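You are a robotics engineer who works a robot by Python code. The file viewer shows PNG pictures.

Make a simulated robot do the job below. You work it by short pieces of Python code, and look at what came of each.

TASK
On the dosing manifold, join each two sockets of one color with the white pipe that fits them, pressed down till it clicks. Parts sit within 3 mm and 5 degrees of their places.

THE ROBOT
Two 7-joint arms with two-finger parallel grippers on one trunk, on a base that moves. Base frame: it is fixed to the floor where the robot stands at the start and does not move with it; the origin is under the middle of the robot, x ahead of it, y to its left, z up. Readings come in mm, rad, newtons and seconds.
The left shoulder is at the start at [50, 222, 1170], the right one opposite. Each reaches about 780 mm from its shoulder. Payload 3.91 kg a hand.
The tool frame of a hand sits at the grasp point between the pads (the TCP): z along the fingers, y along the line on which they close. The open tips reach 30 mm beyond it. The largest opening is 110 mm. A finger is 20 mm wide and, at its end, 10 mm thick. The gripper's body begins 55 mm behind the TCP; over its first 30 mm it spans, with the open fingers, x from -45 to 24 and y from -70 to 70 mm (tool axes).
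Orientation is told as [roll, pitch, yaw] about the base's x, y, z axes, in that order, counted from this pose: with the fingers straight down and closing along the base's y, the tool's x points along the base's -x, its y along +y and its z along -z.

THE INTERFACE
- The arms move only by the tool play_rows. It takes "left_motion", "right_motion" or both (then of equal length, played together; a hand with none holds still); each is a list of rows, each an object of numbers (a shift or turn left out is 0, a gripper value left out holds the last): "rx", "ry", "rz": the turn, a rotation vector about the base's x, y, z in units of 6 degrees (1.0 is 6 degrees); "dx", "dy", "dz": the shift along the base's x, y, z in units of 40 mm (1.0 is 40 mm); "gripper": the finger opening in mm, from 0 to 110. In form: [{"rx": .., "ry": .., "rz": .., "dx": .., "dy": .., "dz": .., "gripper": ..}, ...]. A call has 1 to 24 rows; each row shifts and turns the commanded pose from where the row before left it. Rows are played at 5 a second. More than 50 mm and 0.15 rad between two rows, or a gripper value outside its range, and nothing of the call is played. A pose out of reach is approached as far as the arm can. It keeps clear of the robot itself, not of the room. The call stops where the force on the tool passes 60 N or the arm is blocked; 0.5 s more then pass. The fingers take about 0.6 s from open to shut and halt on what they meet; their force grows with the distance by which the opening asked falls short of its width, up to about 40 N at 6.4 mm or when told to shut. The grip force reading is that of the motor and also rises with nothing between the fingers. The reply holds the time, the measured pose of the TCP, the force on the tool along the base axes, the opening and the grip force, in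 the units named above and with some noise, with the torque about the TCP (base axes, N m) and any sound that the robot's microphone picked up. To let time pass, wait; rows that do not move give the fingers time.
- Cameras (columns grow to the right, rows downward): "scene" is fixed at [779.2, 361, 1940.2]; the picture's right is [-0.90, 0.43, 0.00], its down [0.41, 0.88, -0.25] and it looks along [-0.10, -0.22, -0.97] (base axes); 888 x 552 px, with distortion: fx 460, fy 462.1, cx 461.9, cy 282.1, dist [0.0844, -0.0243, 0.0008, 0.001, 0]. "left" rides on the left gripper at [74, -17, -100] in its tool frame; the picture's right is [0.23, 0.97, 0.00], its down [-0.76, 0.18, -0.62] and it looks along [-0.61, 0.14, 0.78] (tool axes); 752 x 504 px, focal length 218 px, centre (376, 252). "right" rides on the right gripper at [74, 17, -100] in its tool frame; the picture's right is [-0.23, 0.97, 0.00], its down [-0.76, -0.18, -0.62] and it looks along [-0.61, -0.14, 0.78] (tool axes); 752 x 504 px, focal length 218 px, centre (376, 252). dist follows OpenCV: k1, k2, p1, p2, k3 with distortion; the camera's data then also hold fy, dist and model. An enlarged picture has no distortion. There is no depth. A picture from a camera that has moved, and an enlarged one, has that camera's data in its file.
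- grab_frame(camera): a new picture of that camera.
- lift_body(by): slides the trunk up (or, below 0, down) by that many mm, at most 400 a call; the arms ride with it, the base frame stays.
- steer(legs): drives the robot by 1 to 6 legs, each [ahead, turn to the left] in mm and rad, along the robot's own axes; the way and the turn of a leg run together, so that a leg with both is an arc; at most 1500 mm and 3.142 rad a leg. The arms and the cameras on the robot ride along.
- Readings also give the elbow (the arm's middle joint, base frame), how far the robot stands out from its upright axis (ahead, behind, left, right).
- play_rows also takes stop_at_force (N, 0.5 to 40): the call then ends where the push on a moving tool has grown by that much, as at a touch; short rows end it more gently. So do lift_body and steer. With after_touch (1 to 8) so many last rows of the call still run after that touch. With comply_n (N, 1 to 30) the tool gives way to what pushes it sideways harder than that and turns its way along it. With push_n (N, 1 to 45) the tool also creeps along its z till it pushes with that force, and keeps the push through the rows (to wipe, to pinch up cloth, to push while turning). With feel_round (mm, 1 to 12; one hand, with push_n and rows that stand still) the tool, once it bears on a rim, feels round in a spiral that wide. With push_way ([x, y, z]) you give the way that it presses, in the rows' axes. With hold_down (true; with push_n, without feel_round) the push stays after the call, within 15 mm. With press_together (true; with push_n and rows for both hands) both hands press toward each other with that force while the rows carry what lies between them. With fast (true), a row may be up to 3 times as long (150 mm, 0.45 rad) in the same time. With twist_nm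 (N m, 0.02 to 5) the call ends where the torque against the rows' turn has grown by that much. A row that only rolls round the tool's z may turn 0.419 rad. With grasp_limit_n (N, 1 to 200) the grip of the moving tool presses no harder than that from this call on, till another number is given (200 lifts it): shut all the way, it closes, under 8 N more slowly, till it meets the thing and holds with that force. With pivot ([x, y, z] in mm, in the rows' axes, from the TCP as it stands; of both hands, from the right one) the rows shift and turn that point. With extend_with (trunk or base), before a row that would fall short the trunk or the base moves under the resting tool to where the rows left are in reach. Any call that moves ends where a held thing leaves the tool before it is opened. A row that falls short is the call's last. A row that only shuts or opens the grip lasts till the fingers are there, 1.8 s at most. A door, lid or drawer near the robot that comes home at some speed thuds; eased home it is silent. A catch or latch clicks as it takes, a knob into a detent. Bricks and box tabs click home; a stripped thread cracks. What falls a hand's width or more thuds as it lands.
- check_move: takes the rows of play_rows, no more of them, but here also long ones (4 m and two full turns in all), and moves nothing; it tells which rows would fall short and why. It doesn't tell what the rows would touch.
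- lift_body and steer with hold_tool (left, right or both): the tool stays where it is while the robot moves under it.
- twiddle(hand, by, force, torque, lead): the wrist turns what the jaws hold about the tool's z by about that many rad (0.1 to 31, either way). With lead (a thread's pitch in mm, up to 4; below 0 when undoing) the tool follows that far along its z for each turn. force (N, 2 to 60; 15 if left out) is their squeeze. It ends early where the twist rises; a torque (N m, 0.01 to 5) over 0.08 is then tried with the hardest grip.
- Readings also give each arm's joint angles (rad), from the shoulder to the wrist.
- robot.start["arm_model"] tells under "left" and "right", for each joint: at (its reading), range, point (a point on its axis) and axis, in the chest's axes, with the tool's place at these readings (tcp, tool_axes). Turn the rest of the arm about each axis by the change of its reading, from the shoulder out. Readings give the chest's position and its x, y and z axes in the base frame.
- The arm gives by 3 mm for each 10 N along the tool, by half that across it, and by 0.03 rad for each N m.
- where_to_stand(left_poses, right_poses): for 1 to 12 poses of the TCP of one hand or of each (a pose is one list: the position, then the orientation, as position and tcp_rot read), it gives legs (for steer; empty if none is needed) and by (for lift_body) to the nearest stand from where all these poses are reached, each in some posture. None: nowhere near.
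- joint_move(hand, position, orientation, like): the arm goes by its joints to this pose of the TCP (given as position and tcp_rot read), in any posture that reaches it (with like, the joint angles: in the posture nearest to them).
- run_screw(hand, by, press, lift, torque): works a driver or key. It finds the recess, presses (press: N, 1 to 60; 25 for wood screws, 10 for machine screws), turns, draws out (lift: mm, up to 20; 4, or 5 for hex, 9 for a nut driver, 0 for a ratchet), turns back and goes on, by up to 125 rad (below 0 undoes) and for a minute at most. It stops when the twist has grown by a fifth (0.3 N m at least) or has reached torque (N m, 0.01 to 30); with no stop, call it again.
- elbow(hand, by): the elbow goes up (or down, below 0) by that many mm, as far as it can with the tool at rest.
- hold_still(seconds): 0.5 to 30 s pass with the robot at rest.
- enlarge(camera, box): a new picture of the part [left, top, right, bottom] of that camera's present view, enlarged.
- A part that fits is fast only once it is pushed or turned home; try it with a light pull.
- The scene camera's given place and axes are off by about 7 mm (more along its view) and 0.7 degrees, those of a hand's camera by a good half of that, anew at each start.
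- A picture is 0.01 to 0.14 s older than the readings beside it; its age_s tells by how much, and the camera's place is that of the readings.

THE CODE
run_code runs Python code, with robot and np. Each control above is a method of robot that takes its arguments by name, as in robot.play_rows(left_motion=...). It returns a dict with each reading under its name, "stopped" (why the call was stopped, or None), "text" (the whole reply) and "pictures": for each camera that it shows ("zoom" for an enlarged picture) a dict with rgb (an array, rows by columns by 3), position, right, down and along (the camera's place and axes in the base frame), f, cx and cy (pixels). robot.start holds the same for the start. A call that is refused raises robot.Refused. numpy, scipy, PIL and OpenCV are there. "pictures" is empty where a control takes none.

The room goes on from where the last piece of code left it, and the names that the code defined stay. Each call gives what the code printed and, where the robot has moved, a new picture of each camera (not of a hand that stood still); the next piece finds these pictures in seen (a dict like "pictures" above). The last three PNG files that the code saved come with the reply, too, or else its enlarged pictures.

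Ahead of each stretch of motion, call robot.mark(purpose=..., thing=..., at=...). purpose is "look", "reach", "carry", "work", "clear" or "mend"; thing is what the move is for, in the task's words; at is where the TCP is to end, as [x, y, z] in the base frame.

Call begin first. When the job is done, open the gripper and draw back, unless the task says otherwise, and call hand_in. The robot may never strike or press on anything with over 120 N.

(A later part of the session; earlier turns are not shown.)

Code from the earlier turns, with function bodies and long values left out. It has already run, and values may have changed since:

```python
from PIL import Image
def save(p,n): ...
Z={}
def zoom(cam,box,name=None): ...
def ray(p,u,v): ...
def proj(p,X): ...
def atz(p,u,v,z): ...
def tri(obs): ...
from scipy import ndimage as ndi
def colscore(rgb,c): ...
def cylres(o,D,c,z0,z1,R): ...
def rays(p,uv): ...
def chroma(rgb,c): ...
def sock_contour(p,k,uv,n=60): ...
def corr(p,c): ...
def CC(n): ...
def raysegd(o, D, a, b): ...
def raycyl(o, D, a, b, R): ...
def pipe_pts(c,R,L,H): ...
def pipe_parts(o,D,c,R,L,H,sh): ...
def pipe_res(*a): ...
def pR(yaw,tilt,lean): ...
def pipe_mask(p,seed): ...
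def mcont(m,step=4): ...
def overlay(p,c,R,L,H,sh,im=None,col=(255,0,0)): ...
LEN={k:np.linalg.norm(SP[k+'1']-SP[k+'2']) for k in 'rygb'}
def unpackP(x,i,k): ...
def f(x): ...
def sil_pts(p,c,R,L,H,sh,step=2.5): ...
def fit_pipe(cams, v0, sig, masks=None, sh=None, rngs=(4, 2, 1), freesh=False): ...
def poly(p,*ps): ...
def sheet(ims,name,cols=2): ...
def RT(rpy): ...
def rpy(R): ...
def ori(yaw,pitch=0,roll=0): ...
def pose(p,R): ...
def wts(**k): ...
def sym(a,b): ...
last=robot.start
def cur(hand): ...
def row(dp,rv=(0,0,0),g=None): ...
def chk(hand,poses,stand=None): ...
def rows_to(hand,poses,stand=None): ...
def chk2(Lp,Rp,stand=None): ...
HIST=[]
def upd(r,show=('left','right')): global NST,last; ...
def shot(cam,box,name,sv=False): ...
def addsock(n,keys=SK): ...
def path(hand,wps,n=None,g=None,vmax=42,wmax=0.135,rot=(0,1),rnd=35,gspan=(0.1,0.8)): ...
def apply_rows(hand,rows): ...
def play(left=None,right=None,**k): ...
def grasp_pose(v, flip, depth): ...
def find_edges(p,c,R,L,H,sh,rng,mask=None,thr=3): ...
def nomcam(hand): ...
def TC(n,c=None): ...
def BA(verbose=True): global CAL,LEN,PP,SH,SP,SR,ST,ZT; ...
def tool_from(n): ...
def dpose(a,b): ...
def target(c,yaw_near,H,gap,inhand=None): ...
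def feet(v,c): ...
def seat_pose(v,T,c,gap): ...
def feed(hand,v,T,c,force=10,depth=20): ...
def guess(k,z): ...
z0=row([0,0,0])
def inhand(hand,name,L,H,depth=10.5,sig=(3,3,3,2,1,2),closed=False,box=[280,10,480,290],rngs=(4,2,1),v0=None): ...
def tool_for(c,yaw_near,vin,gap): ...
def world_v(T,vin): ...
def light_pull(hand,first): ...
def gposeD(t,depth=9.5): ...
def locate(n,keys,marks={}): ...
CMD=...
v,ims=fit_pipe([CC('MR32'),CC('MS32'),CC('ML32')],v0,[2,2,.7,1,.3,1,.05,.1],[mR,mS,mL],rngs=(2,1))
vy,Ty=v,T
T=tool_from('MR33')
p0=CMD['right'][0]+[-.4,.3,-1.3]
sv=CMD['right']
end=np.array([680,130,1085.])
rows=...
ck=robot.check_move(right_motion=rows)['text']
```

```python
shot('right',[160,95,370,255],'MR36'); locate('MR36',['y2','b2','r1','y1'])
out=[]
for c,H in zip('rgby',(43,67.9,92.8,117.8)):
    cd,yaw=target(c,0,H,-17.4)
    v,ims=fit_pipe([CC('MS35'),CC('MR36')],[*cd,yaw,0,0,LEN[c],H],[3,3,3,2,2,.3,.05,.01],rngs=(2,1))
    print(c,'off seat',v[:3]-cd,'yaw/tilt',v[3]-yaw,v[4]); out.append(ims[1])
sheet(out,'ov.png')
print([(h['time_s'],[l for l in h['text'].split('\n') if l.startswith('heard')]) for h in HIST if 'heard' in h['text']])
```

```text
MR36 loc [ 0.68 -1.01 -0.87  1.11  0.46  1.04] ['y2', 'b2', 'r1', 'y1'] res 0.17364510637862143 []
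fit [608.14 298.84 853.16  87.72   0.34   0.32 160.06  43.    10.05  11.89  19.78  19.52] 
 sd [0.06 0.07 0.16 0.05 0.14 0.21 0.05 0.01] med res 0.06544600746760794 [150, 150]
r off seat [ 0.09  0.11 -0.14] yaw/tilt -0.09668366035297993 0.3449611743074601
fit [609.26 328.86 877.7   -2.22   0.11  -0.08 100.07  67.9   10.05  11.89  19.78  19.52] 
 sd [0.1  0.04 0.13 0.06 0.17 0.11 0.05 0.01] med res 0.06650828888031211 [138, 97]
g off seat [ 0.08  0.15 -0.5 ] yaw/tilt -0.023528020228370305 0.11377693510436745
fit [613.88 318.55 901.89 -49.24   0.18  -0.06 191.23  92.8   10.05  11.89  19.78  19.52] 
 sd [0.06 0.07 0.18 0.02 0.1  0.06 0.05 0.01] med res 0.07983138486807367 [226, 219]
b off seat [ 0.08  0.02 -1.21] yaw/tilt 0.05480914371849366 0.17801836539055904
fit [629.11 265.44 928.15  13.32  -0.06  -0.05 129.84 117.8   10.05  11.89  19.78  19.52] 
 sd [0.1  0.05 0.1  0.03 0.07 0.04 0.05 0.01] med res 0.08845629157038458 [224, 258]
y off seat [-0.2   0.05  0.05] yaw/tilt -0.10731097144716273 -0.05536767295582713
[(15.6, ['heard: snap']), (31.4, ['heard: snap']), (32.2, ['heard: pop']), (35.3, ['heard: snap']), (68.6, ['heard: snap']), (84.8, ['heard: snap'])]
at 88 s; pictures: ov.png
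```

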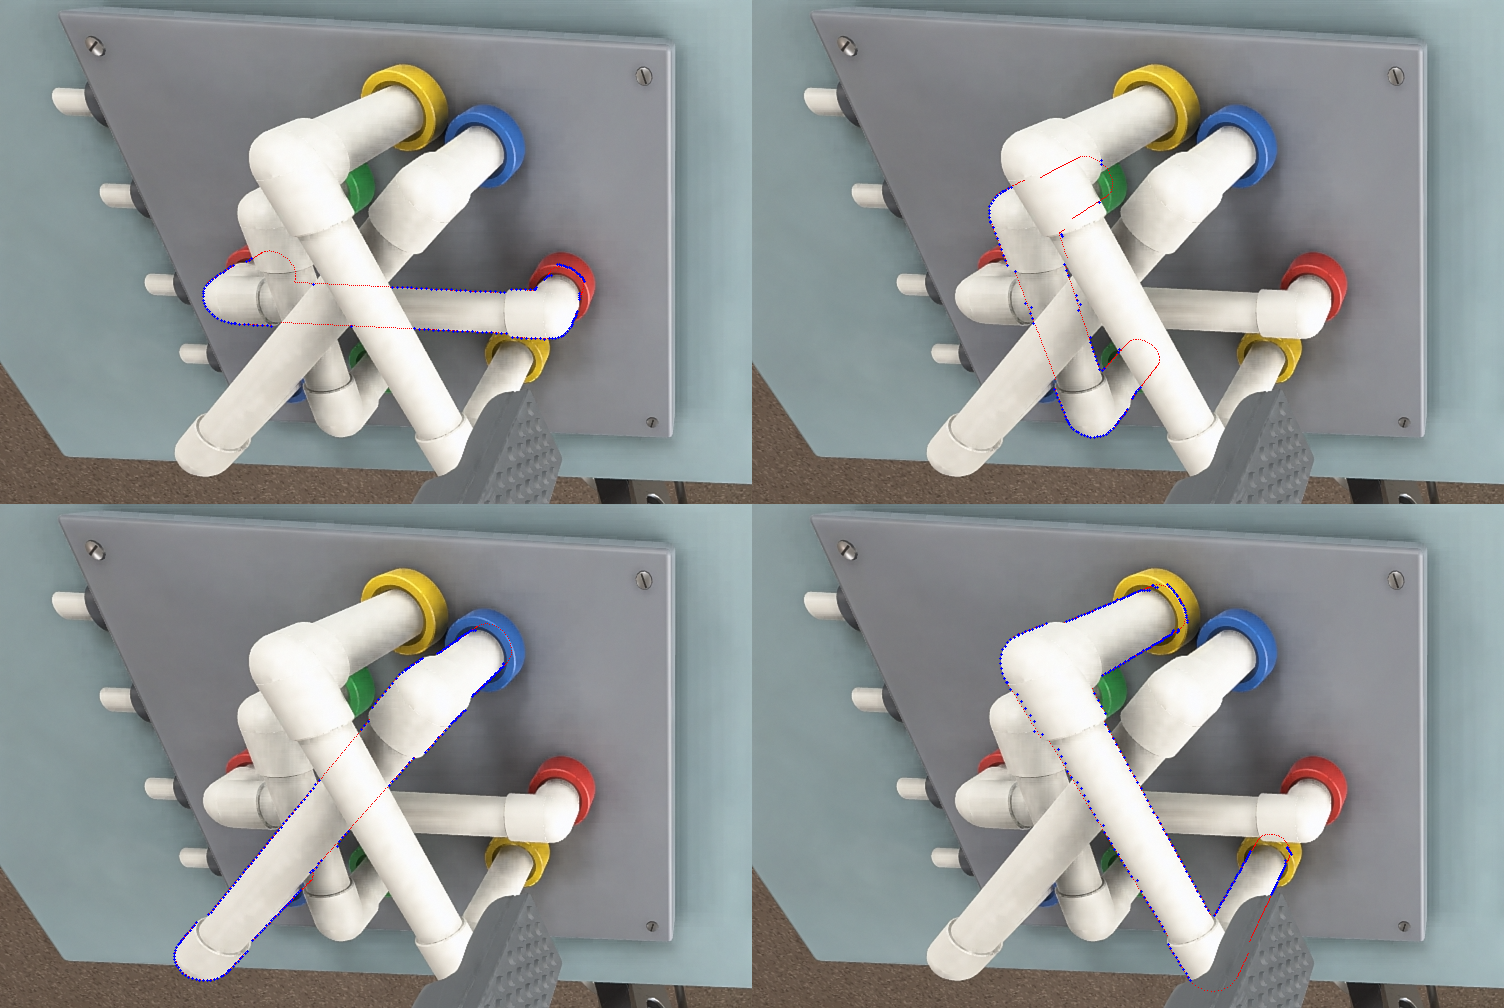

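Request:
hand_in()

```text
Handed in.
```

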